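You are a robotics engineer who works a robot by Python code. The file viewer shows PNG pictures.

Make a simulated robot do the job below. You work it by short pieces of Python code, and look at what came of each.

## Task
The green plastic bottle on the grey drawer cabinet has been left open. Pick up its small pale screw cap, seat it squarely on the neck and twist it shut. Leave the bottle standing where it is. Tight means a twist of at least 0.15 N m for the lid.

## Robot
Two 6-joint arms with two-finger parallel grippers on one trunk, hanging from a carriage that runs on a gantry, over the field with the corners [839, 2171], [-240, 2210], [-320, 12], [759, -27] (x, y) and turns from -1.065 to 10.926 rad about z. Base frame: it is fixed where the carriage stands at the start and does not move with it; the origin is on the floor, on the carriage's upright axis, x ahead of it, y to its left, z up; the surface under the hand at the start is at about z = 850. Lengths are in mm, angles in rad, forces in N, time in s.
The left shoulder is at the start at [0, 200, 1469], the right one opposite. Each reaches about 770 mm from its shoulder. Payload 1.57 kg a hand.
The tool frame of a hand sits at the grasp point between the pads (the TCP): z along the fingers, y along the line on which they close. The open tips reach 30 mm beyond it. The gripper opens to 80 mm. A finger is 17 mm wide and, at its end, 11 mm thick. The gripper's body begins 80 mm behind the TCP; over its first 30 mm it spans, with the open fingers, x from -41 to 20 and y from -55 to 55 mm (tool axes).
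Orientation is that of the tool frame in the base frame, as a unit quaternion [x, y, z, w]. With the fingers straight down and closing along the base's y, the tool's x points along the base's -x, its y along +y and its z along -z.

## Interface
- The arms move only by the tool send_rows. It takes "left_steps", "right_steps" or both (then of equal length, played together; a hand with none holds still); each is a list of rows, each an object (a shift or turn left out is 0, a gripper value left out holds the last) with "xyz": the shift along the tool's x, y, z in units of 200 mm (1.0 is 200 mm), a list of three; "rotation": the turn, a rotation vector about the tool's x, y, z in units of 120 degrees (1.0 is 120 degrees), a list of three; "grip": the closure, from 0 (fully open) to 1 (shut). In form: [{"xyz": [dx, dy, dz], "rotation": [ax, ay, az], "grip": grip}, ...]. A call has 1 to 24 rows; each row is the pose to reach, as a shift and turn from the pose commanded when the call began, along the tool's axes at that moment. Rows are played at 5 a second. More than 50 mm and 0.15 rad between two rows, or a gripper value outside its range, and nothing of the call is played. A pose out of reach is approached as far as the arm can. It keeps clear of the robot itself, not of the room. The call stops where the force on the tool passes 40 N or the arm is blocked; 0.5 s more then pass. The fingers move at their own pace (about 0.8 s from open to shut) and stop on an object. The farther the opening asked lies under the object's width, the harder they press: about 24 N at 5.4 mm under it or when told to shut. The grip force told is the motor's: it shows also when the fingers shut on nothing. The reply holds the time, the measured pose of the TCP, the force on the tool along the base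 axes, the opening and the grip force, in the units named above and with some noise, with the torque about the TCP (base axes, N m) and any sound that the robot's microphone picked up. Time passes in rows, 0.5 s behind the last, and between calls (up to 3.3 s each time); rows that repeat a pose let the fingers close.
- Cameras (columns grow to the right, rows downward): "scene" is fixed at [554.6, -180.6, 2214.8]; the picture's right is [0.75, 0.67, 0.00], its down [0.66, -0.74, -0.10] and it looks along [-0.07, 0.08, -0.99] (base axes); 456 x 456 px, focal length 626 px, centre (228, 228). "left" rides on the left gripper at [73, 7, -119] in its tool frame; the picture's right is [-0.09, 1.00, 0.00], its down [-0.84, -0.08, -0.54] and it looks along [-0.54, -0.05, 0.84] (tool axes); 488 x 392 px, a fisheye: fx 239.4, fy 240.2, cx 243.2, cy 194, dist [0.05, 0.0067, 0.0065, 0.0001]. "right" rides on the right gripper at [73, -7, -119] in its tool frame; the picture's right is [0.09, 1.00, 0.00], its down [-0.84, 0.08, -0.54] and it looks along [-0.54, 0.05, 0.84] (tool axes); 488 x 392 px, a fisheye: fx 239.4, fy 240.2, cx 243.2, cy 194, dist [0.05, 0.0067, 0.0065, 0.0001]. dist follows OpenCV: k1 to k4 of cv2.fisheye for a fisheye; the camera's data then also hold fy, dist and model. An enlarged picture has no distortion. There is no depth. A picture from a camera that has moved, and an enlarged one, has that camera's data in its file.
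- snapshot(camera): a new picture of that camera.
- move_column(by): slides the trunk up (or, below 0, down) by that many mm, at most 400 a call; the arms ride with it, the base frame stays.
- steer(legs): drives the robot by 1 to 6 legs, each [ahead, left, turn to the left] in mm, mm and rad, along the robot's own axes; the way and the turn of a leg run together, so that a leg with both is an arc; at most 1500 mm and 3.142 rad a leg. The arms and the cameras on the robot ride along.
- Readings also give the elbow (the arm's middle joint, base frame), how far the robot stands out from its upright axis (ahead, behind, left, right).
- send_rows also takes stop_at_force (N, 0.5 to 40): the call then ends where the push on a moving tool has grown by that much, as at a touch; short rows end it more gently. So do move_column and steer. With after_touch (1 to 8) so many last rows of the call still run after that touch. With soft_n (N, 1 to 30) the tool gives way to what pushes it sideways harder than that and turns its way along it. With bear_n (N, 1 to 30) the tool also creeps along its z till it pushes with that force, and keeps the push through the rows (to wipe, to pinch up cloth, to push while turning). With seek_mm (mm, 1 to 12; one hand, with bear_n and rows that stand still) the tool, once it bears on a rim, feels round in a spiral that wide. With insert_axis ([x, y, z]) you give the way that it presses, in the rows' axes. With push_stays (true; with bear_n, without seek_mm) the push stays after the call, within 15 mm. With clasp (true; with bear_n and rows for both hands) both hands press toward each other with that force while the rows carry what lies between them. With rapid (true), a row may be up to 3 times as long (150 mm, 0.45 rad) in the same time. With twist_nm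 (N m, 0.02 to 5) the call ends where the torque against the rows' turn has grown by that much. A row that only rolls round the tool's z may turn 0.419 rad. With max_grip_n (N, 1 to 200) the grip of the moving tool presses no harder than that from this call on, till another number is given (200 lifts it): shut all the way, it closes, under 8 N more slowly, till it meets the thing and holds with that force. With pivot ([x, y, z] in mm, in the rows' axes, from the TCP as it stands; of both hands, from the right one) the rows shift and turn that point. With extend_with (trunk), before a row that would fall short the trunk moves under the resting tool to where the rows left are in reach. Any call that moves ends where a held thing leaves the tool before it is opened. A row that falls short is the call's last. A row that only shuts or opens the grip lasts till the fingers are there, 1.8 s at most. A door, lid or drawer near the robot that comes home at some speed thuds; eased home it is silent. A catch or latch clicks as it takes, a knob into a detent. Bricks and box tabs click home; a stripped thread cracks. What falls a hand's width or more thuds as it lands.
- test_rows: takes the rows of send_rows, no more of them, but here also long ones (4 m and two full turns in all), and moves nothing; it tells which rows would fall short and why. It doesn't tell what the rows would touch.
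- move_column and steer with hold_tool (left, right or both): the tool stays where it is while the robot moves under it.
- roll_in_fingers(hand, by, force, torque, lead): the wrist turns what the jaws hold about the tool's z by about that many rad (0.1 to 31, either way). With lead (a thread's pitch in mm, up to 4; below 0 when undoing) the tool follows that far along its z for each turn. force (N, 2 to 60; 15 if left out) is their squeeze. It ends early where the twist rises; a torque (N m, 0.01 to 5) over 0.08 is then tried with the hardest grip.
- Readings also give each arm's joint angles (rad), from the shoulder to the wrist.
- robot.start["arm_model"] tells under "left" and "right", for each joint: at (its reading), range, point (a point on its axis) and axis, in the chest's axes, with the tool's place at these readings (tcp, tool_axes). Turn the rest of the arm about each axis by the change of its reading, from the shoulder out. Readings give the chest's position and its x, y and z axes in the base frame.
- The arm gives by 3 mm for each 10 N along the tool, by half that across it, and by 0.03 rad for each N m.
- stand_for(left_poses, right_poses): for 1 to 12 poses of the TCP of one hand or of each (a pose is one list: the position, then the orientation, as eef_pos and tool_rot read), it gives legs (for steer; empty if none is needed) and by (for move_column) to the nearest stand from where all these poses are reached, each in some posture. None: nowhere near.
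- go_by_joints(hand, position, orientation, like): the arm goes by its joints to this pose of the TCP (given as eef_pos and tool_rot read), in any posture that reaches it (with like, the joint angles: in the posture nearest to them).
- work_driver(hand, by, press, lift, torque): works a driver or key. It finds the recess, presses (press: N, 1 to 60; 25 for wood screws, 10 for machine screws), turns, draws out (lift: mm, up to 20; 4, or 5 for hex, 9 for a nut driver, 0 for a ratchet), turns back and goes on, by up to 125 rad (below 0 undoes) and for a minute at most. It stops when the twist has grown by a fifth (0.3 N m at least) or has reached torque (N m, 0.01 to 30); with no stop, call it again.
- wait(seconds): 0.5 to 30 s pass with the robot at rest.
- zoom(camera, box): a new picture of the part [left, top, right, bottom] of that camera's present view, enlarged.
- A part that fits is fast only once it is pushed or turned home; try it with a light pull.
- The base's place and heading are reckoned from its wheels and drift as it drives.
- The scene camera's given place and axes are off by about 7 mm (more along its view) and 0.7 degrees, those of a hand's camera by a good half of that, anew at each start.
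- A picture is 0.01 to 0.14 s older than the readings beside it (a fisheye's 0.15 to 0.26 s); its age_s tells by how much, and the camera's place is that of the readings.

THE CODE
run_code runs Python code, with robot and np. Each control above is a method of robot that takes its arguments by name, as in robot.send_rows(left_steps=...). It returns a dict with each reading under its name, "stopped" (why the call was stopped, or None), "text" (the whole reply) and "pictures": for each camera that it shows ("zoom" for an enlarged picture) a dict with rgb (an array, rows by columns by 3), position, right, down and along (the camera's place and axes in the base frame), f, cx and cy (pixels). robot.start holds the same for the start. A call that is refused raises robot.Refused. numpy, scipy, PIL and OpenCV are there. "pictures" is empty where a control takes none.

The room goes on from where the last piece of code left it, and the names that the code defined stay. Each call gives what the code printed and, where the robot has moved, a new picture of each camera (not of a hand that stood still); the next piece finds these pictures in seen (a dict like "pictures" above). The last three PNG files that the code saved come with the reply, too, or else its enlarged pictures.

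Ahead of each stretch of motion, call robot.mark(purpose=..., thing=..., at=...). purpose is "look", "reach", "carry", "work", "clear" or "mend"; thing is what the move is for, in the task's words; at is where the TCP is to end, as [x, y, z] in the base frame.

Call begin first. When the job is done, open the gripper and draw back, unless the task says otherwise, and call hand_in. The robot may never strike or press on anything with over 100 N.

Request:
begin()

```text
The code runs in /workdir/runs/start0.
time: 0.0
left_eef_pos: [521.4, 199.6, 1119.7]
left_tool_rot: [0.0, 0.877, 0.0, 0.48]
left_ft_force: [0.4, 0.0, 0.4]
left_wrist_torque: [0.02, -0.01, 0.0]
left_gripper_width: 79.9
left_grasp_force: 0.0
left_joint angles: [0.0, 0.225, 0.0, 1.738, 0.0, -0.96, 0.0]
left_elbow: [100.6, 201.0, 1181.7]
right_eef_pos: [520.2, -198.9, 1121.3]
right_tool_rot: [-0.001, 0.876, 0.001, 0.482]
right_ft_force: [-0.3, -0.2, -0.1]
right_wrist_torque: [0.03, 0.04, 0.0]
right_gripper_width: 80.0
right_grasp_force: 0.1
right_joint angles: [0.0, 0.225, 0.0, 1.74, 0.0, -0.96, 0.0]
right_elbow: [101.2, -198.2, 1180.1]
trunk travel left (down, up): [-549.0, 87.0]
robot x, y, heading: [2.1, -2.1, 0.004]
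stands out: [550.0, 94.0, 263.0, 263.0]
chest position: [-0.3, 0.2, 1469.6]
chest axes: [[1.0, 0.0, 0.0], [0.0, 1.0, 0.0], [0.0, 0.0, 1.0]]
at 0 s; pictures: scene, right, left
```

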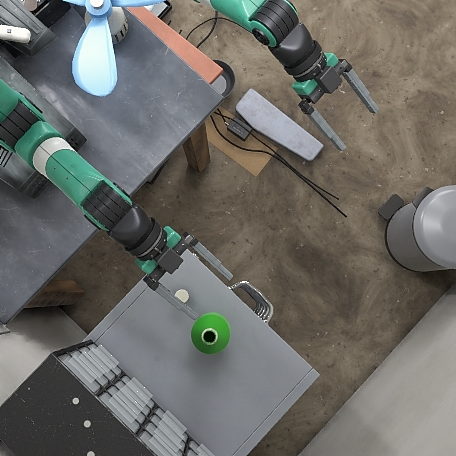

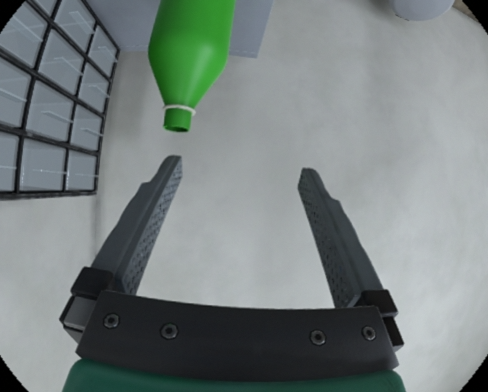

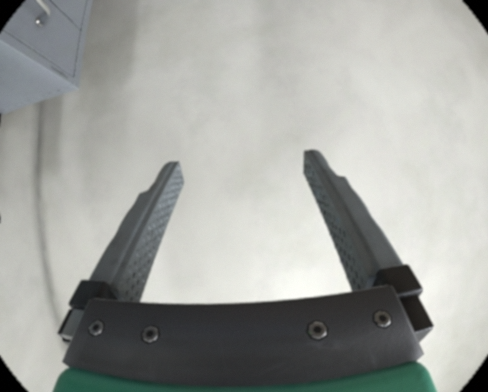

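```python
import json
s=robot.start
print(s.keys())
for k,v in s['pictures'].items():
    print(k,{a:(b if a!='rgb' else b.shape) for a,b in v.items()})
print(json.dumps(s['arm_model'],default=str))
z1=robot.zoom(camera='scene',box=[160,270,260,370])
z2=robot.zoom(camera='right',box=[120,30,260,150])
z3=robot.zoom(camera='scene',box=[0,130,326,456])
for z in (z1,z2): print({a:(b if a!='rgb' else b.shape) for a,b in z['pictures']['zoom'].items()})
```

```text
dict_keys(['stopped', 'text', 'time', 'left_eef_pos', 'left_tool_rot', 'left_ft_force', 'left_wrist_torque', 'left_gripper_width', 'left_grasp_force', 'left_joint angles', 'left_elbow', 'right_eef_pos', 'right_tool_rot', 'right_ft_force', 'right_wrist_torque', 'right_gripper_width', 'right_grasp_force', 'right_joint angles', 'right_elbow', 'trunk travel left (down, up)', 'robot x, y, heading', 'stands out', 'chest position', 'chest axes', 'pictures', 'arm_model'])
scene {'position': array([ 554.6, -180.6, 2214.8]), 'right': array([0.7464, 0.6655, 0.    ]), 'down': array([ 0.6621, -0.7426, -0.1013]), 'along': array([-0.0674,  0.0756, -0.9949]), 'f': 626.4, 'cx': 228.0, 'cy': 228.0, 'age_s': 0.034, 'rgb': (456, 456, 3)}
right {'position': array([ 380.3, -206.6, 1122.7]), 'right': array([-0.0477,  0.9959, -0.0769]), 'down': array([-0.0083,  0.0766,  0.9971]), 'along': array([0.9989, 0.0482, 0.0046]), 'f': 239.4, 'cx': 243.2, 'cy': 194.0, 'fy': 240.2, 'dist': array([0.05  , 0.0067, 0.0065, 0.0001]), 'model': 'fisheye', 'age_s': 0.219, 'rgb': (392, 488, 3)}
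left {'position': array([ 380.2,  206.4, 1122.7]), 'right': array([0.0494, 0.9957, 0.0782]), 'down': array([-0.0077, -0.0779,  0.997 ]), 'along': array([ 0.9987, -0.0498,  0.0037]), 'f': 239.4, 'cx': 243.2, 'cy': 194.0, 'fy': 240.2, 'dist': array([0.05  , 0.0067, 0.0065, 0.0001]), 'model': 'fisheye', 'age_s': 0.213, 'rgb': (392, 488, 3)}
{"left": {"at": [0.0, 0.22462, 0.0, 1.73905, 0.0, -0.95993, 0.0], "range": [[-1.8675, 1.8675], [-1.15192, 2.16421], [0.0, 0.0], [0.03491, 2.56563], [-2.86234, 2.86234], [-0.95993, 2.00713], [-3.00197, 3.00197]], "point": [[0.0, 199.6, 95.2], [0.0, 199.6, 0.0], [20.2, 199.6, -88.6], [100.1, 199.6, -287.8], [182.4, 199.6, -289.9], [330.0, 199.6, -228.7], [389.1, 199.6, -266.3]], "axis": [[0.0, 0.0, 1.0], [0.0, -1.0, 0.0], [0.0, 0.0, 0.0], [0.0, -1.0, 0.0], [-0.9238, 0.0, -0.3828], [0.0, -1.0, 0.0], [-0.8435, 0.0, 0.5372]], "slides": [false, false, false, false, false, false, false], "tcp": [519.8, 199.6, -349.6], "tool_axes": [[-0.5372, 0.0, -0.8435], [0.0, 1.0, 0.0], [0.8435, 0.0, -0.5372]]}, "right": {"at": [0.0, 0.22427, 0.0, 1.74079, -0.00035, -0.95993, 0.00035], "range": [[-1.8675, 1.8675], [-1.15192, 2.16421], [0.0, 0.0], [0.03491, 2.56563], [-2.86234, 2.86234], [-0.95993, 2.00713], [-3.00197, 3.00197]], "point": [[0.0, -199.6, 95.2], [0.0, -199.6, 0.0], [20.2, -199.6, -88.6], [100.0, -199.6, -287.9], [182.3, -199.6, -289.8], [329.8, -199.6, -228.4], [388.9, -199.6, -265.9]], "axis": [[0.0, 0.0, -1.0], [0.0, -1.0, 0.0], [0.0, 0.0, 0.0], [0.0, -1.0, 0.0], [0.9232, 0.0, 0.3842], [-0.0001, -1.0, 0.0003], [0.8443, -0.0003, -0.5359]], "slides": [false, false, false, false, false, false, false], "tcp": [519.8, -199.6, -349.0], "tool_axes": [[-0.5359, 0.0002, -0.8443], [0.0003, 1.0, 0.0], [0.8443, -0.0003, -0.5359]]}}
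{'position': array([ 554.6, -180.6, 2214.8]), 'right': array([0.7464, 0.6655, 0.    ]), 'down': array([ 0.6621, -0.7426, -0.1013]), 'along': array([-0.0674,  0.0756, -0.9949]), 'f': 2856.5, 'cx': 310.1, 'cy': -191.5, 'age_s': 0.034, 'rgb': (456, 456, 3)}
{'position': array([ 380.3, -206.6, 1122.7]), 'right': array([-0.0477,  0.9959, -0.0769]), 'down': array([-0.0083,  0.0766,  0.9971]), 'along': array([0.9989, 0.0482, 0.0046]), 'f': 668.5, 'cx': 433.7, 'cy': 593.4, 'age_s': 0.219, 'rgb': (488, 488, 3)}
at 0 s; pictures: 002_zoom.png, 003_zoom.png, 004_zoom.png
```

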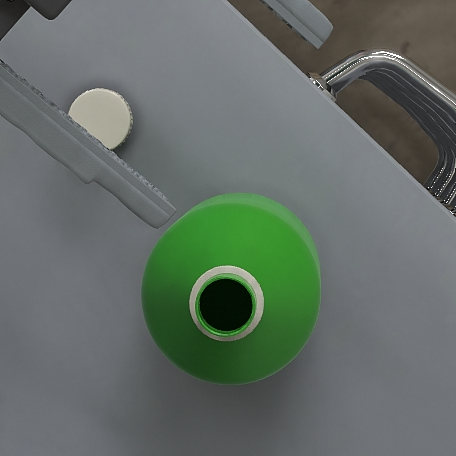

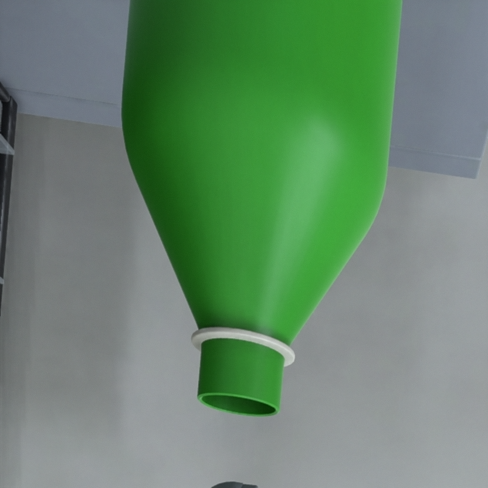

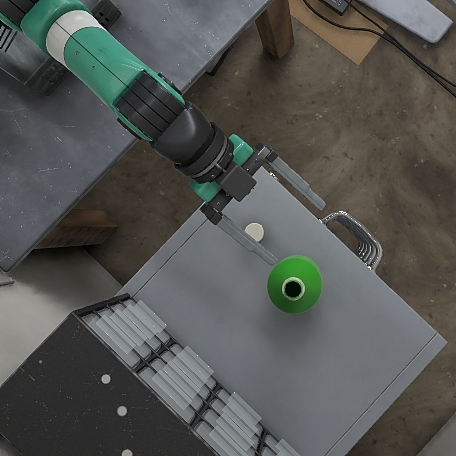

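```python
import cv2
from PIL import Image
from scipy.spatial.transform import Rotation as Rot
np.set_printoptions(precision=3,suppress=True)
def ray(p,u,v):
    x=(u-p['cx'])/p['f']; y=(v-p['cy'])/p.get('fy',p['f'])
    if p.get('model')=='fisheye':
        K=np.array([[p['f'],0,p['cx']],[0,p['fy'],p['cy']],[0,0,1.]])
        x,y=cv2.fisheye.undistortPoints(np.array([[[u,v]]],float),K,np.array(p['dist'],float))[0,0]
    d=x*np.array(p['right'])+y*np.array(p['down'])+np.array(p['along'])
    return np.array(p['position'],float),d/np.linalg.norm(d)
def onz(p,u,v,z):
    o,d=ray(p,u,v); return o+d*(z-o[2])/d[2]
def proj(p,X):
    X=np.atleast_2d(X)-np.array(p['position'])
    c=np.stack([X@np.array(p['right']),X@np.array(p['down']),X@np.array(p['along'])],1)
    if p.get('model')=='fisheye':
        K=np.array([[p['f'],0,p['cx']],[0,p['fy'],p['cy']],[0,0,1.]])
        return cv2.fisheye.distortPoints((c[:,:2]/c[:,2:]).reshape(-1,1,2),K,np.array(p['dist'],float)).reshape(-1,2)
    return np.stack([p['cx']+p['f']*c[:,0]/c[:,2],p['cy']+p['f']*c[:,1]/c[:,2]],1)
def tri(rays):
    A=np.zeros((3,3));b=np.zeros(3)
    for o,d in rays:
        M=np.eye(3)-np.outer(d,d);A+=M;b+=M@o
    X=np.linalg.solve(A,b)
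    return X,[np.linalg.norm(np.cross(X-o,d)) for o,d in rays]
def zoom(cam,box):
    return robot.zoom(camera=cam,box=box)['pictures']['zoom']
def save(p,name,k=2):
    im=Image.fromarray(np.asarray(p['rgb']).astype(np.uint8)); im.resize((im.width*k,im.height*k),Image.LANCZOS).save(name)
Z1=z1['pictures']['zoom'];Z2=z2['pictures']['zoom']
print(tri([ray(Z1,225.5,304),ray(Z2,238,404)]))
print(tri([ray(Z1,226.5,303),ray(Z2,243,347)]))
for z in (850,865): print(onz(Z1,100,119,z), np.linalg.norm(onz(Z1,69,119,z)-onz(Z1,131,119,z)))
S0=s['pictures']['scene']
for uv in [(186,250),(319,374),(243,456),(88,335),(92,340),(215,456),(52,355),(145,456)]: print(uv,onz(S0,*uv,850))
A1=zoom('scene',[165,280,200,315]); A2=zoom('scene',[190,315,230,355]); A3=zoom('right',[150,90,210,145])
save(A1,'a1.png');save(A2,'a2.png');save(A3,'a3.png')
```

```text
(array([ 583.601, -261.356, 1071.565]), [np.float64(1.6285971150947376), np.float64(1.6285971150947047)])
(array([ 584.146, -261.678, 1054.23 ]), [np.float64(1.999954256500947), np.float64(1.9999542565008324)])
[ 486.315 -253.959  850.   ] 29.448793352350055
[ 487.065 -253.153  865.   ] 29.125132815798686
(186, 250) [ 425.848 -173.906  850.   ]
(319, 374) [ 816.373 -181.677  850.   ]
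(243, 456) [ 807.869 -417.057  850.   ]
(88, 335) [ 391.286 -450.253  850.   ]
(92, 340) [ 404.958 -452.298  850.   ]
(215, 456) [ 763.736 -456.407  850.   ]
(52, 355) [ 362.564 -532.667  850.   ]
(145, 456) [ 653.403 -554.781  850.   ]
at 0 s; pictures: a1.png, a2.png, a3.png
```

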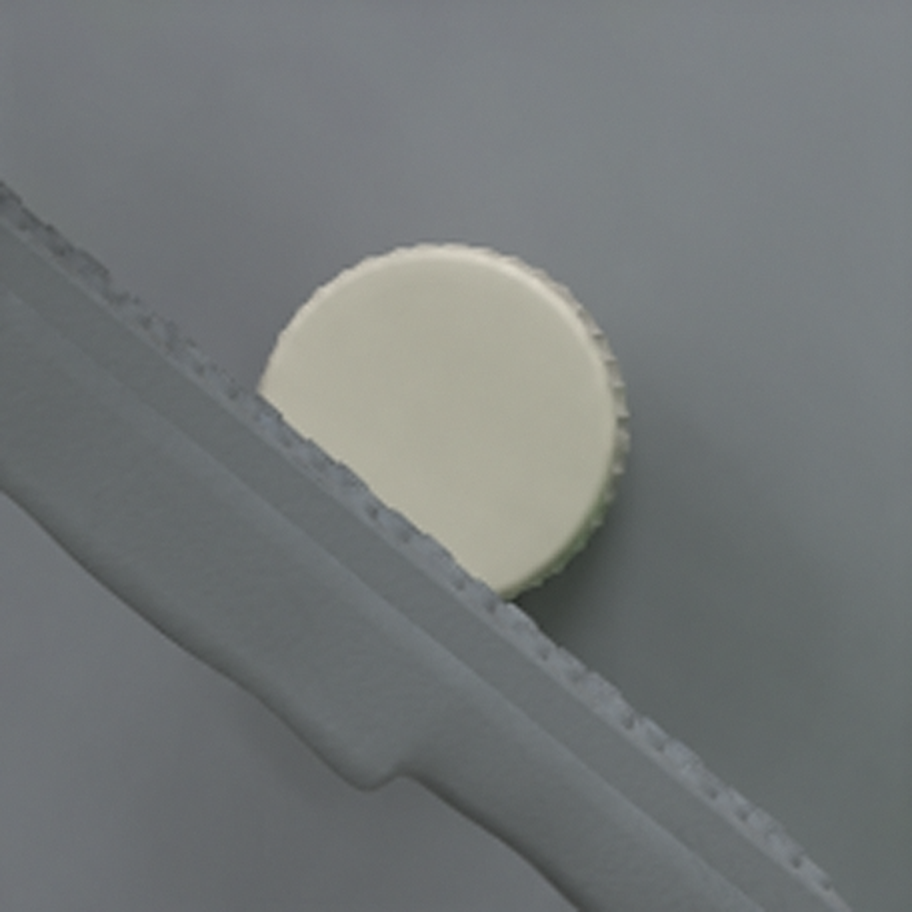

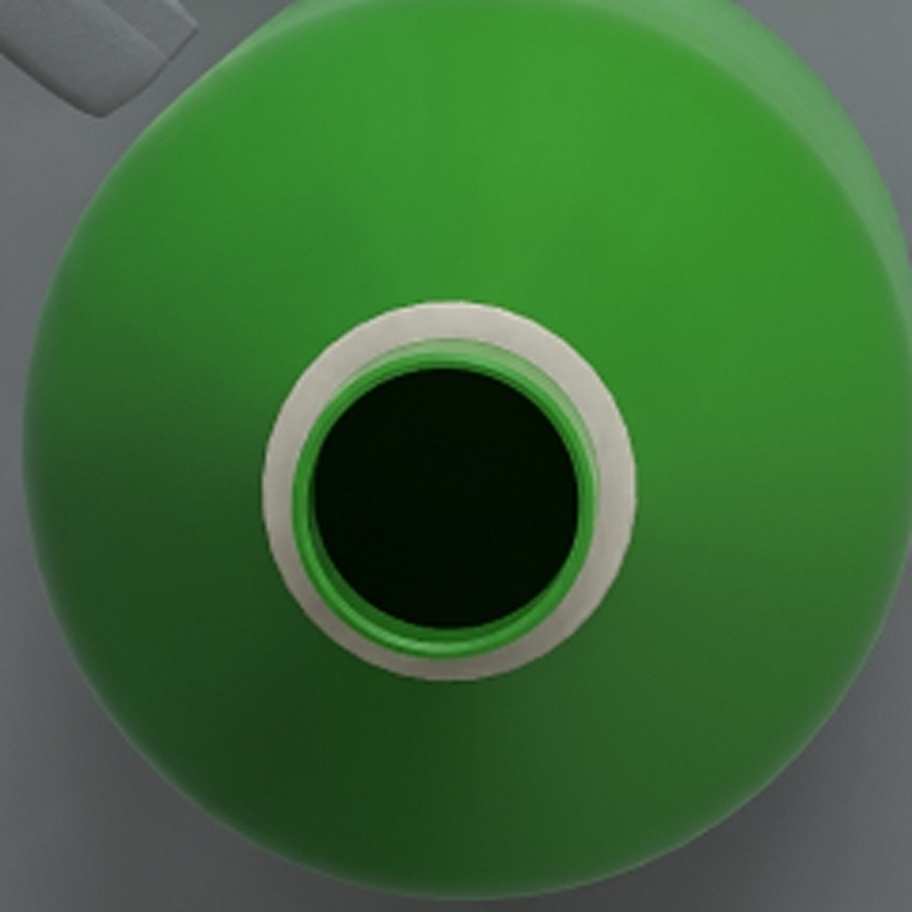

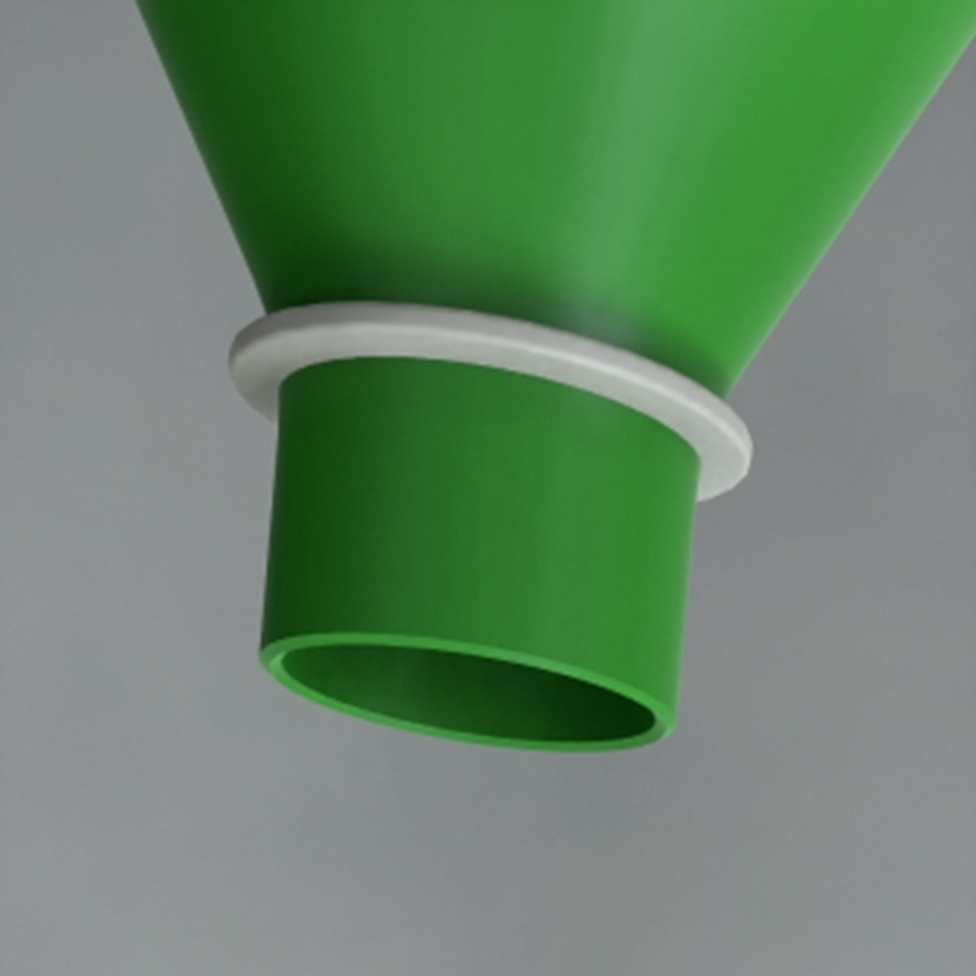

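```python
from scipy.optimize import least_squares
AM=s['arm_model']
def fk(hand,q,pts=False):
    m=AM[hand];R=np.eye(3);t=np.zeros(3);P=[]
    for i in range(7):
        a=np.array(m['axis'][i],float);p=np.array(m['point'][i],float)
        P.append(R@p+t)
        if np.linalg.norm(a)<.5: continue
        Ri=Rot.from_rotvec(a/np.linalg.norm(a)*(q[i]-m['at'][i])).as_matrix()
        t=t+R@(p-Ri@p);R=R@Ri
    T=R@np.array(m['tcp'])+t;A=R@np.array(m['tool_axes']).T
    return (T,A,P) if pts else (T,A)
print(fk('right',s['right_joint angles']),Rot.from_quat(s['right_tool_rot']).as_matrix())
def Rtool(az,lean,flip=False):
    # fingers point toward azimuth az, leaning 'lean' from straight down; pads vertical
    z=np.array([np.sin(lean)*np.cos(az),np.sin(lean)*np.sin(az),-np.cos(lean)])
    y=np.array([-np.sin(az),np.cos(az),0.])
    if flip:y=-y
    return np.stack([np.cross(y,z),y,z],1)
def pose(p,R): return list(map(float,p))+list(map(float,Rot.from_matrix(R).as_quat()))
for lean in (0,10,20,30,45):
    r=robot.stand_for(right_poses=[pose([584,-261,1090],Rtool(0,np.radians(lean)))])
    print(lean,r if r is None else r.get('text',r))
r=robot.stand_for(right_poses=[pose([487,-253,882],Rtool(0,0))]);print(r if r is None else r.get('text',r))
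r=robot.stand_for(right_poses=[pose([584,-261,1065],Rtool(0,0))]);print(r if r is None else r.get('text',r))
B1=zoom('right',[110,0,280,140]);save(B1,'b1.png')
B2=zoom('scene',[0,0,240,240]);save(B2,'b2.png')
B3=zoom('right',[0,0,200,220]);save(B3,'b3.png')
```

```text
(array([ 519.998, -199.535, -348.965]), array([[-0.536, -0.   ,  0.844],
       [ 0.   ,  1.   , -0.   ],
       [-0.844,  0.   , -0.536]])) [[-0.535 -0.003  0.845]
 [-0.001  1.     0.003]
 [-0.845  0.001 -0.535]]
0 legs: None
by: None
10 legs: None
by: None
20 legs: None
by: None
30 legs: [[375.0, 75.0, 0.0], [0.0, 0.0, 0.262]]
by: 0.0
45 legs: None
by: None
legs: [[450.0, 75.0, 0.0]]
by: 0.0
legs: None
by: None
at 0 s; pictures: scene, b1.png, b2.png, b3.png
```

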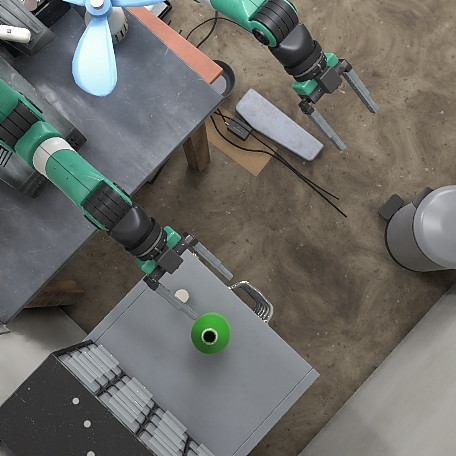

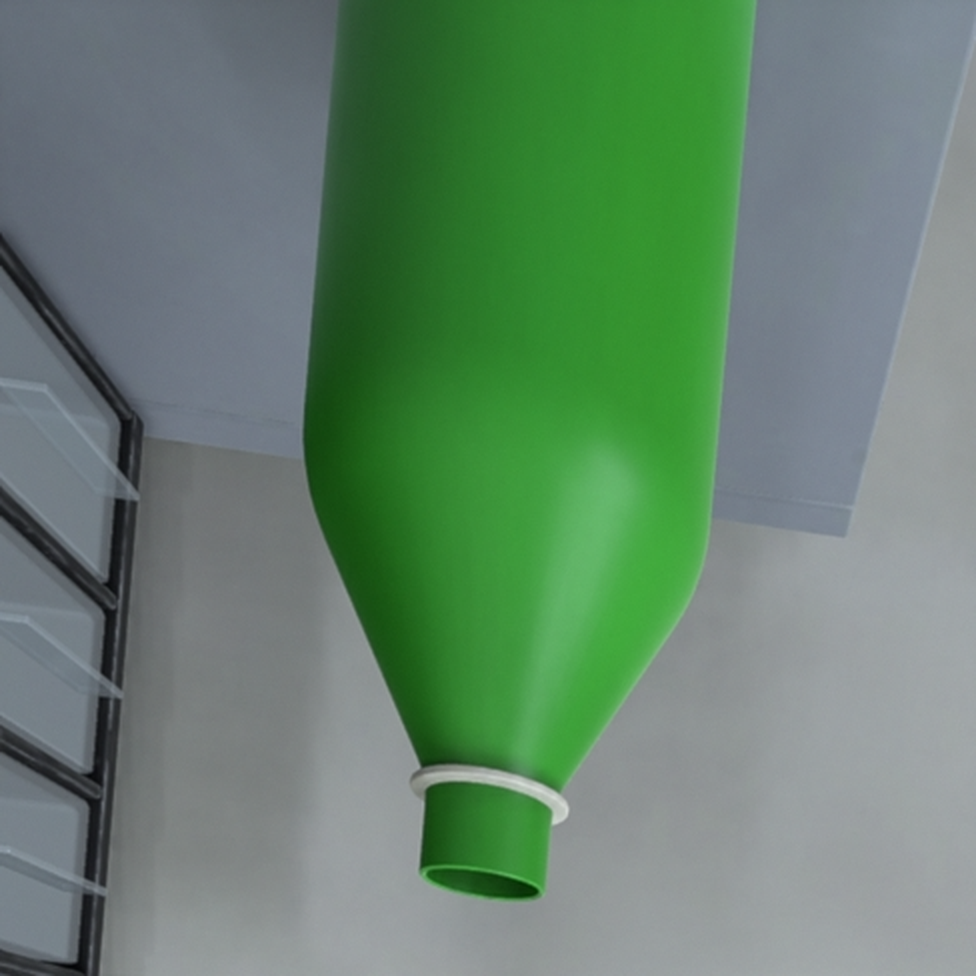

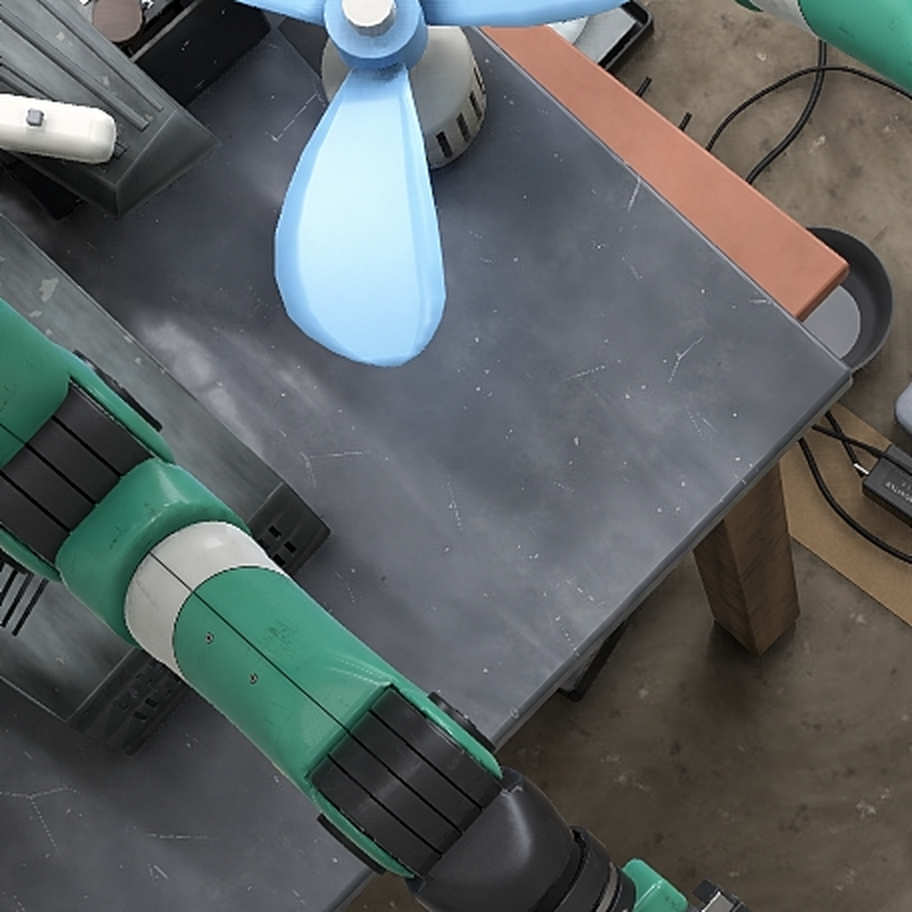

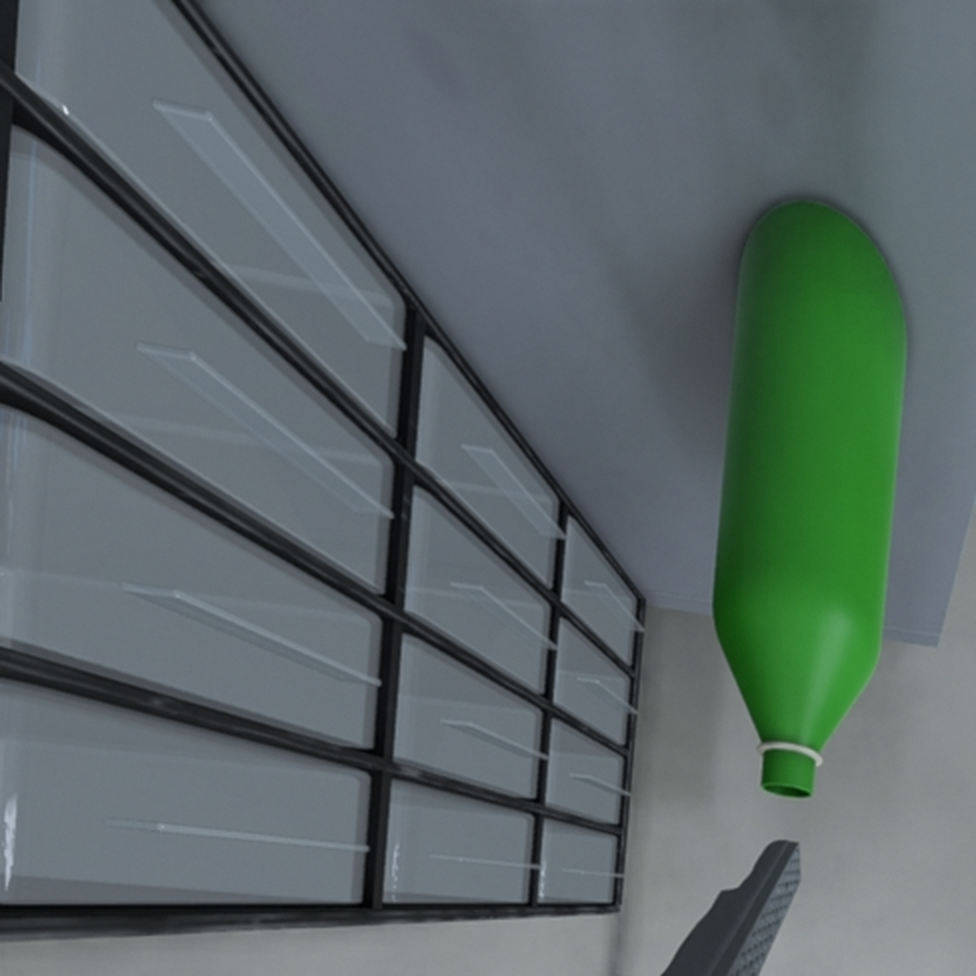

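```python
NECK=np.array([583.6,-261.4,1071.5])
def sil(p,u,v,C=NECK):
    o,d=ray(p,u,v);dh=d[:2]/np.linalg.norm(d[:2]);t=(C[:2]-o[:2])@dh/np.linalg.norm(d[:2]);X=o+d*t
    return float(dh[0]*(X[1]-C[1])-dh[1]*(X[0]-C[0])),float(X[2])
def green(p):
    a=np.asarray(p['rgb']).astype(float);return (a[...,1]>a[...,2]*1.35+4)&(a[...,1]>a[...,0]*1.25)
g=green(B1)
for v in range(10,440,20):
    u=np.where(g[v])[0]
    if len(u): print(v,np.round(sil(B1,u[0],v+.5),1),np.round(sil(B1,u[-1]+1,v+.5),1))
# cabinet far corner, organiser corners
print('corner',tri([ray(B1,846/2,536/2),ray(S0,319,374)]))
for uv in [(646,598),(415,295),(190,0)]: print(onz(B3,uv[0]/2,uv[1]/2,850))
for uv in [(620,912),(380,920),(0,935)]:
    o,d=ray(B3,uv[0]/2,uv[1]/2);print(o+d*(-455-o[1])/d[1])
for uv in [(52,355),(145,456),(0,412)]: print(onz(S0,*uv,1120))
print('bottle base front',onz(B3,805/2,201/2,850))
for z in (750,900,1000): print(z,'fan',onz(S0,97,5,z),onz(S0,100,96,z),'desk',onz(S0,224,98,z),onz(S0,5,325,z))
```

```text
10 [-33.2 922.7] [ 41.8 895.3]
30 [-33.3 930. ] [ 41.6 903.2]
50 [-33.5 937.3] [ 41.5 911.2]
70 [-33.3 944.4] [ 41.3 919.1]
90 [-33.8 951.9] [ 41.5 927.1]
110 [-34.  959.2] [ 41.3 935.1]
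130 [-34.1 966.5] [ 41.1 943.1]
150 [-34.3 973.8] [ 40.9 951. ]
170 [-34.8 981.2] [ 41.1 959. ]
190 [-34.9 988.5] [ 40.9 967. ]
210 [-34.8 995.6] [ 40.8 975. ]
230 [ -34.3 1002.5] [ 40.6 983. ]
250 [ -32.9 1009.1] [ 40.4 991. ]
270 [ -30.1 1015.2] [ 40.6 999. ]
290 [ -26.6 1021.1] [  39.2 1007. ]
310 [ -23.4 1027.4] [  35.9 1015.2]
330 [ -19.9 1033.7] [  31.  1023.6]
350 [ -16.6 1040.3] [  26.4 1032. ]
370 [ -12.9 1047. ] [  21.6 1040.6]
390 [  10.6 1050.1] [  16.7 1049.2]
410 [  -9.7 1061.6] [  14.2 1057.5]
430 [  -9.5 1069.3] [  14.  1065.5]
corner (array([ 815.656, -180.214,  853.162]), [np.float64(1.4645191047247144), np.float64(1.4645191047246744)])
[ 794.496 -458.186  850.   ]
[ 595.648 -453.871  850.   ]
[ 529.784 -452.476  850.   ]
[ 785.189 -455.    1146.445]
[ 600.46  -455.    1148.229]
[ 511.606 -455.    1149.746]
[ 400.555 -463.017 1120.   ]
[ 633.857 -480.756 1120.   ]
[ 400.11  -591.704 1120.   ]
bottle base front [ 550.48  -260.965  850.   ]
750 fan [-146.92   126.144  750.   ] [ 13.784 -36.014 750.   ] desk [239.38  158.521 750.   ] [ 220.367 -581.104  750.   ]
900 fan [-75.082  94.733 900.   ] [ 69.165 -50.82  900.   ] desk [271.659 123.794 900.   ] [ 254.594 -540.091  900.   ]
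1000 fan [ -27.191   73.792 1000.   ] [ 106.086  -60.69  1000.   ] desk [ 293.179  100.643 1000.   ] [ 277.411 -512.749 1000.   ]
at 0 s; pictures: none, as the robot has not moved
```

```python
def _geom(hand):
    m=AM[hand];P=np.array(m['point']);S=P[1];E=P[3];W=P[5]
    u=E-S;f=W-E
    return dict(S=S,L1=np.linalg.norm(u),L2=np.linalg.norm(f),a1=np.arctan2(u[2],u[0])-m['at'][1],
      a2=np.arctan2(f[2],f[0])-np.arctan2(u[2],u[0])-m['at'][3],LT=np.linalg.norm(np.array(m['tcp'])-W))
G={h:_geom(h) for h in AM};print(G)
def Ry(a): c,s_=np.cos(a),np.sin(a);return np.array([[c,0,s_],[0,1,0],[-s_,0,c]])
def Rz(a): c,s_=np.cos(a),np.sin(a);return np.array([[c,-s_,0],[s_,c,0],[0,0,1]])
def Rx(a): c,s_=np.cos(a),np.sin(a);return np.array([[1,0,0],[0,c,-s_],[0,s_,c]])
wrap=lambda a:(a+np.pi)%(2*np.pi)-np.pi
A0=np.array([[0,0,1.],[0,1,0],[-1,0,0]]) # tool axes in forearm frame (x along forearm)
def ik(hand,T,A,br):
    g=G[hand];sg=1 if hand=='left' else -1
    W=T-g['LT']*A[:,2]-g['S'];az=np.arctan2(W[1],W[0]);r=np.hypot(W[0],W[1]);d=np.hypot(r,W[2])
    c=(d*d-g['L1']**2-g['L2']**2)/(2*g['L1']*g['L2'])
    if abs(c)>1:return None
    b=np.arccos(c);e1=np.arctan2(W[2],r)-np.arctan2(g['L2']*np.sin(b),g['L1']+g['L2']*np.cos(b))
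    q2=e1-g['a1'];q4=b-g['a2'];el=q2+q4-np.pi/2
    M=(Rz(az)@Ry(-el)).T@A@A0.T
    z=M[:,0];q6=br*np.arccos(np.clip(z[0],-1,1))
    a=np.arctan2(-z[1]*br,z[2]*br)
    N=(Rx(a)@Ry(-q6)).T@M;c7=np.arctan2(N[2,1],N[1,1])
    return np.array([sg*az,q2,0,q4,-sg*a,q6,-sg*c7])
for h in AM:
    q=np.array([.3,.5,0,1.2,1.9,1.1,-.7]);print(ik(h,*fk(h,q),1))
RNG=np.array(AM['left']['range']);RNG[3,0]=0.5
def margin(q):
    if q is None:return -9
    m=np.minimum(q-RNG[:,0],RNG[:,1]-q);return np.delete(m,2).min()
for H in (1469,1545):
  for lean in (30,40,50,60,75):
    out=[]
    for D in range(200,750,50):
        best=(0,)
        for br in (1,-1):
            run=[]
            for az in range(-180,181,4):
                A=Rtool(np.radians(az),np.radians(lean));T=np.array([D,-199.6,1066-H])-15*A[:,2]
                q=ik('right',T,A,br)
                if q is not None:q[6]=0
                if margin(q)>0.06: run.append(az)
                else:
                    if run and run[-1]-run[0]>=best[0]:best=(run[-1]-run[0],br,run[0],run[-1])
                    run=[]
        out.append((D,)+best)
    print(H,lean,out)
```

```text
{'left': {'S': array([  0. , 199.6,   0. ]), 'L1': np.float64(304.7110926763251), 'L2': np.float64(237.37485123744682), 'a1': np.float64(-1.460692966203776), 'a2': np.float64(-0.251357005150858), 'LT': np.float64(225.03521946575384)}, 'right': {'S': array([   0. , -199.6,    0. ]), 'L1': np.float64(304.7727185953493), 'L2': np.float64(237.3779475857014), 'a1': np.float64(-1.4607606575125889), 'a2': np.float64(-0.2509424141803347), 'LT': np.float64(225.04301810987155)}}
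[ 0.3  0.5  0.   1.2  1.9  1.1 -0.7]
[ 0.3  0.5  0.   1.2  1.9  1.1 -0.7]
1469 30 [(200, 0), (250, 20, 1, 24, 44), (300, 20, 1, 28, 48), (350, 28, 1, 28, 56), (400, 40, 1, 32, 72), (450, 72, 1, 32, 104), (500, 44, 1, 36, 80), (550, 20, 1, 36, 56), (600, 0), (650, 0), (700, 0)]
1469 40 [(200, 8, 1, 32, 40), (250, 32, 1, 16, 48), (300, 40, 1, 16, 56), (350, 48, 1, 20, 68), (400, 64, 1, 20, 84), (450, 68, 1, 24, 92), (500, 52, 1, 24, 76), (550, 32, 1, 24, 56), (600, 12, 1, 24, 36), (650, 0), (700, 0)]
1469 50 [(200, 36, 1, 4, 40), (250, 44, 1, 8, 52), (300, 52, 1, 12, 64), (350, 60, 1, 12, 72), (400, 84, 1, 16, 100), (450, 68, 1, 16, 84), (500, 52, 1, 16, 68), (550, 40, 1, 16, 56), (600, 32, -1, -16, 16), (650, 24, -1, -12, 12), (700, 0)]
1469 60 [(200, 24, 1, 8, 32), (250, 48, 1, 4, 52), (300, 56, 1, 8, 64), (350, 68, 1, 8, 76), (400, 80, 1, 8, 88), (450, 64, 1, 12, 76), (500, 52, 1, 12, 64), (550, 48, -1, -24, 24), (600, 64, -1, -32, 32), (650, 32, -1, -16, 16), (700, 0)]
1469 75 [(200, 0), (250, 104, 1, -52, 52), (300, 60, 1, 4, 64), (350, 76, 1, 4, 80), (400, 72, 1, 4, 76), (450, 60, 1, 4, 64), (500, 56, -1, -28, 28), (550, 64, -1, -32, 32), (600, 56, -1, -28, 28), (650, 0), (700, 0)]
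1545 30 [(200, 48, 1, 20, 68), (250, 52, 1, 24, 76), (300, 56, 1, 28, 84), (350, 96, 1, 32, 128), (400, 80, 1, 32, 112), (450, 56, 1, 32, 88), (500, 32, 1, 32, 64), (550, 4, 1, 32, 36), (600, 0), (650, 0), (700, 0)]
1545 40 [(200, 56, 1, 8, 64), (250, 64, 1, 12, 76), (300, 72, 1, 16, 88), (350, 96, 1, 20, 116), (400, 76, 1, 20, 96), (450, 56, 1, 20, 76), (500, 40, 1, 20, 60), (550, 32, -1, -16, 16), (600, 8, -1, -4, 4), (650, 0), (700, 0)]
1545 50 [(200, 56, 1, 4, 60), (250, 68, 1, 4, 72), (300, 80, 1, 8, 88), (350, 88, 1, 12, 100), (400, 72, 1, 12, 84), (450, 56, 1, 12, 68), (500, 48, -1, -24, 24), (550, 72, -1, -36, 36), (600, 24, -1, -12, 12), (650, 0), (700, 0)]
1545 60 [(200, 44, 1, 8, 52), (250, 68, 1, 4, 72), (300, 96, 1, 4, 100), (350, 80, 1, 4, 84), (400, 64, 1, 8, 72), (450, 56, -1, -28, 28), (500, 64, -1, -32, 32), (550, 64, -1, -32, 32), (600, 16, -1, -8, 8), (650, 0), (700, 0)]
1545 75 [(200, 16, 1, 20, 36), (250, 136, 1, -68, 68), (300, 152, 1, -76, 76), (350, 128, 1, -64, 64), (400, 112, 1, -56, 56), (450, 88, 1, -44, 44), (500, 64, 1, -32, 32), (550, 32, 1, -16, 16), (600, 0), (650, 0), (700, 0)]
at 0 s; pictures: none, as the robot has not moved
```

```python
for H,lean,D,azs,br in [(1545,75,330,range(70,-71,-14),1),(1545,80,380,range(56,-57,-14),1),(1545,85,350,range(56,-57,-14),1),(1500,85,380,range(70,-71,-14),1),(1469,88,380,range(70,-71,-14),1),(1545,40,360,range(112,19,-13),1),(1545,55,330,range(100,9,-15),1),(1469,50,400,range(100,15,-14),1)]:
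    print(H,lean,D)
    for az in azs:
        A=Rtool(np.radians(az),np.radians(lean));T=np.array([D,-199.6,1066-H])-15*A[:,2]
        print('  ',az,ik('right',T,A,br))
```

```text
1545 75 330
   70 [ 0.715  0.401  0.     0.622 -1.989  1.732  0.939]
   56 [ 0.765  0.133  0.     1.043 -1.878  1.623  1.146]
   42 [ 0.777 -0.07   0.     1.289 -1.798  1.426  1.243]
   28 [ 0.715 -0.247  0.     1.453 -1.701  1.142  1.283]
   14 [ 0.491 -0.388  0.     1.551 -1.499  0.707  1.247]
   0 [-0.    -0.448  0.     1.583 -0.     0.173  0.   ]
   -14 [-0.491 -0.388  0.     1.551  1.499  0.707 -1.247]
   -28 [-0.715 -0.247  0.     1.453  1.701  1.142 -1.283]
   -42 [-0.777 -0.07   0.     1.289  1.798  1.426 -1.243]
   -56 [-0.765  0.133  0.     1.043  1.878  1.623 -1.146]
   -70 [-0.715  0.401  0.     0.622  1.989  1.732 -0.939]
1545 80 380
   56 [ 0.669  0.428  0.     0.45  -1.753  1.517  0.877]
   42 [ 0.659  0.11   0.     0.971 -1.644  1.332  1.106]
   28 [ 0.575 -0.086  0.     1.205 -1.51   1.04   1.148]
   14 [ 0.363 -0.223  0.     1.333 -1.222  0.641  1.024]
   0 [-0.    -0.276  0.     1.374 -0.     0.298  0.   ]
   -14 [-0.363 -0.223  0.     1.333  1.222  0.641 -1.024]
   -28 [-0.575 -0.086  0.     1.205  1.51   1.04  -1.148]
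   -42 [-0.659  0.11   0.     0.971  1.644  1.332 -1.106]
   -56 [-0.669  0.428  0.     0.45   1.753  1.517 -0.877]
1545 85 350
   56 None
   42 [ 0.748  0.085  0.     0.893 -1.594  1.448  0.983]
   28 [ 0.68  -0.119  0.     1.128 -1.426  1.185  0.999]
   14 [ 0.456 -0.264  0.     1.254 -1.077  0.817  0.831]
   0 [-0.    -0.323  0.     1.294 -0.     0.512  0.   ]
   -14 [-0.456 -0.264  0.     1.254  1.077  0.817 -0.831]
   -28 [-0.68  -0.119  0.     1.128  1.426  1.185 -0.999]
   -42 [-0.748  0.085  0.     0.893  1.594  1.448 -0.983]
   -56 None
1500 85 380
   70 None
   56 [ 0.678  0.292  0.     0.827 -1.686  1.608  1.113]
   42 [ 0.669  0.051  0.     1.169 -1.596  1.383  1.229]
   28 [ 0.587 -0.138  0.     1.375 -1.488  1.075  1.238]
   14 [ 0.373 -0.275  0.     1.494 -1.239  0.656  1.099]
   0 [-0.    -0.33   0.     1.533 -0.     0.281  0.   ]
   -14 [-0.373 -0.275  0.     1.494  1.239  0.656 -1.099]
   -28 [-0.587 -0.138  0.     1.375  1.488  1.075 -1.238]
   -42 [-0.669  0.051  0.     1.169  1.596  1.383 -1.229]
   -56 [-0.678  0.292  0.     0.827  1.686  1.608 -1.113]
   -70 None
1469 88 380
   70 None
   56 [ 0.68   0.242  0.     0.995 -1.632  1.641  1.233]
   42 [ 0.672  0.019  0.     1.293 -1.562  1.402  1.314]
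   28 [ 0.59  -0.166  0.     1.488 -1.477  1.086  1.307]
   14 [ 0.375 -0.305  0.     1.602 -1.26   0.656  1.161]
   0 [-0.    -0.36   0.     1.64  -0.     0.256  0.   ]
   -14 [-0.375 -0.305  0.     1.602  1.26   0.656 -1.161]
   -28 [-0.59  -0.166  0.     1.488  1.477  1.086 -1.307]
   -42 [-0.672  0.019  0.     1.293  1.562  1.402 -1.314]
   -56 [-0.68   0.242  0.     0.995  1.632  1.641 -1.233]
   -70 None
1545 40 360
   112 [ 0.33   0.694  0.     0.658 -2.617  1.818  0.865]
   99 [ 0.378  0.527  0.     0.972 -2.529  1.846  1.101]
   86 [ 0.415  0.389  0.     1.206 -2.47   1.809  1.318]
   73 [ 0.438  0.261  0.     1.403 -2.441  1.734  1.523]
   60 [ 0.441  0.14   0.     1.572 -2.445  1.627  1.725]
   47 [ 0.417  0.026  0.     1.714 -2.487  1.493  1.936]
   34 [ 0.356 -0.076  0.     1.828 -2.575  1.338  2.177]
   21 [ 0.251 -0.157  0.     1.908 -2.728  1.183  2.479]
1545 55 330
   100 [ 0.489  0.63   0.     0.571 -2.409  1.836  0.865]
   85 [ 0.559  0.378  0.     1.025 -2.281  1.846  1.149]
   70 [ 0.613  0.187  0.     1.313 -2.21   1.744  1.359]
   55 [ 0.638  0.009  0.     1.539 -2.182  1.58   1.536]
   40 [ 0.614 -0.159  0.     1.715 -2.195  1.351  1.709]
   25 [ 0.501 -0.31   0.     1.841 -2.269  1.039  1.935]
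   10 [ 0.245 -0.414  0.     1.912 -2.568  0.663  2.42 ]
1469 50 400
   100 [ 0.397  0.788  0.     0.673 -2.386  1.92   1.096]
   86 [ 0.442  0.569  0.     1.095 -2.282  1.915  1.398]
   72 [ 0.471  0.399  0.     1.387 -2.243  1.828  1.638]
   58 [ 0.476  0.245  0.     1.624 -2.263  1.699  1.852]
   44 [ 0.445  0.103  0.     1.818 -2.341  1.539  2.065]
   30 [ 0.365 -0.022  0.     1.967 -2.487  1.354  2.309]
   16 [ 0.223 -0.116  0.     2.066 -2.73   1.175  2.635]
at 0 s; pictures: none, as the robot has not moved
```

```python
def ok(q): return q is not None and abs(q[4])<2.79 and q[5]<1.94 and q[3]>0.62
for H in (1520,1548):
  for lean in (25,28,31,35,40,45):
    out=[]
    for D in range(300,420,15):
        best=(0,);run=[]
        for az in range(0,181,2):
            A=Rtool(np.radians(az),np.radians(lean));T=np.array([D,-199.6,1075-H])-20*A[:,2]
            if ok(ik('right',T,A,1)): run.append(az)
            else:
                if run and run[-1]-run[0]>=best[0]:best=(run[-1]-run[0],run[0])
                run=[]
        out.append((D,)+best)
    print(H,lean,out)
C1=zoom('scene',[270,30,390,160]);save(C1,'c1.png')
C2=zoom('scene',[125,215,245,335]);save(C2,'c2.png')
C3=zoom('right',[130,130,360,300]);save(C3,'c3.png')
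```

```text
1520 25 [(300, 22, 38), (315, 24, 38), (330, 26, 40), (345, 30, 40), (360, 36, 40), (375, 40, 42), (390, 52, 42), (405, 76, 42)]
1520 28 [(300, 32, 32), (315, 34, 32), (330, 34, 34), (345, 38, 34), (360, 44, 34), (375, 50, 34), (390, 62, 36), (405, 86, 36)]
1520 31 [(300, 40, 26), (315, 40, 28), (330, 44, 28), (345, 48, 28), (360, 50, 30), (375, 58, 30), (390, 98, 30), (405, 88, 30)]
1520 35 [(300, 46, 22), (315, 48, 22), (330, 52, 22), (345, 54, 24), (360, 58, 24), (375, 66, 24), (390, 92, 26), (405, 84, 26)]
1520 40 [(300, 54, 16), (315, 56, 16), (330, 58, 18), (345, 62, 18), (360, 66, 20), (375, 76, 20), (390, 88, 20), (405, 82, 20)]
1520 45 [(300, 58, 12), (315, 62, 12), (330, 64, 14), (345, 68, 14), (360, 74, 14), (375, 90, 16), (390, 86, 16), (405, 80, 16)]
1548 25 [(300, 40, 38), (315, 42, 40), (330, 46, 40), (345, 50, 42), (360, 62, 42), (375, 74, 42), (390, 72, 44), (405, 70, 44)]
1548 28 [(300, 46, 32), (315, 50, 32), (330, 54, 34), (345, 60, 34), (360, 74, 34), (375, 86, 36), (390, 86, 36), (405, 80, 36)]
1548 31 [(300, 54, 26), (315, 54, 28), (330, 60, 28), (345, 66, 28), (360, 98, 30), (375, 96, 30), (390, 88, 30), (405, 80, 30)]
1548 35 [(300, 60, 20), (315, 62, 22), (330, 66, 22), (345, 72, 24), (360, 102, 24), (375, 94, 24), (390, 86, 24), (405, 76, 26)]
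1548 40 [(300, 64, 16), (315, 68, 16), (330, 74, 16), (345, 86, 18), (360, 96, 18), (375, 90, 18), (390, 82, 20), (405, 76, 20)]
1548 45 [(300, 70, 12), (315, 74, 12), (330, 80, 12), (345, 98, 14), (360, 92, 14), (375, 86, 14), (390, 80, 14), (405, 74, 16)]
at 0 s; pictures: c1.png, c2.png, c3.png
```

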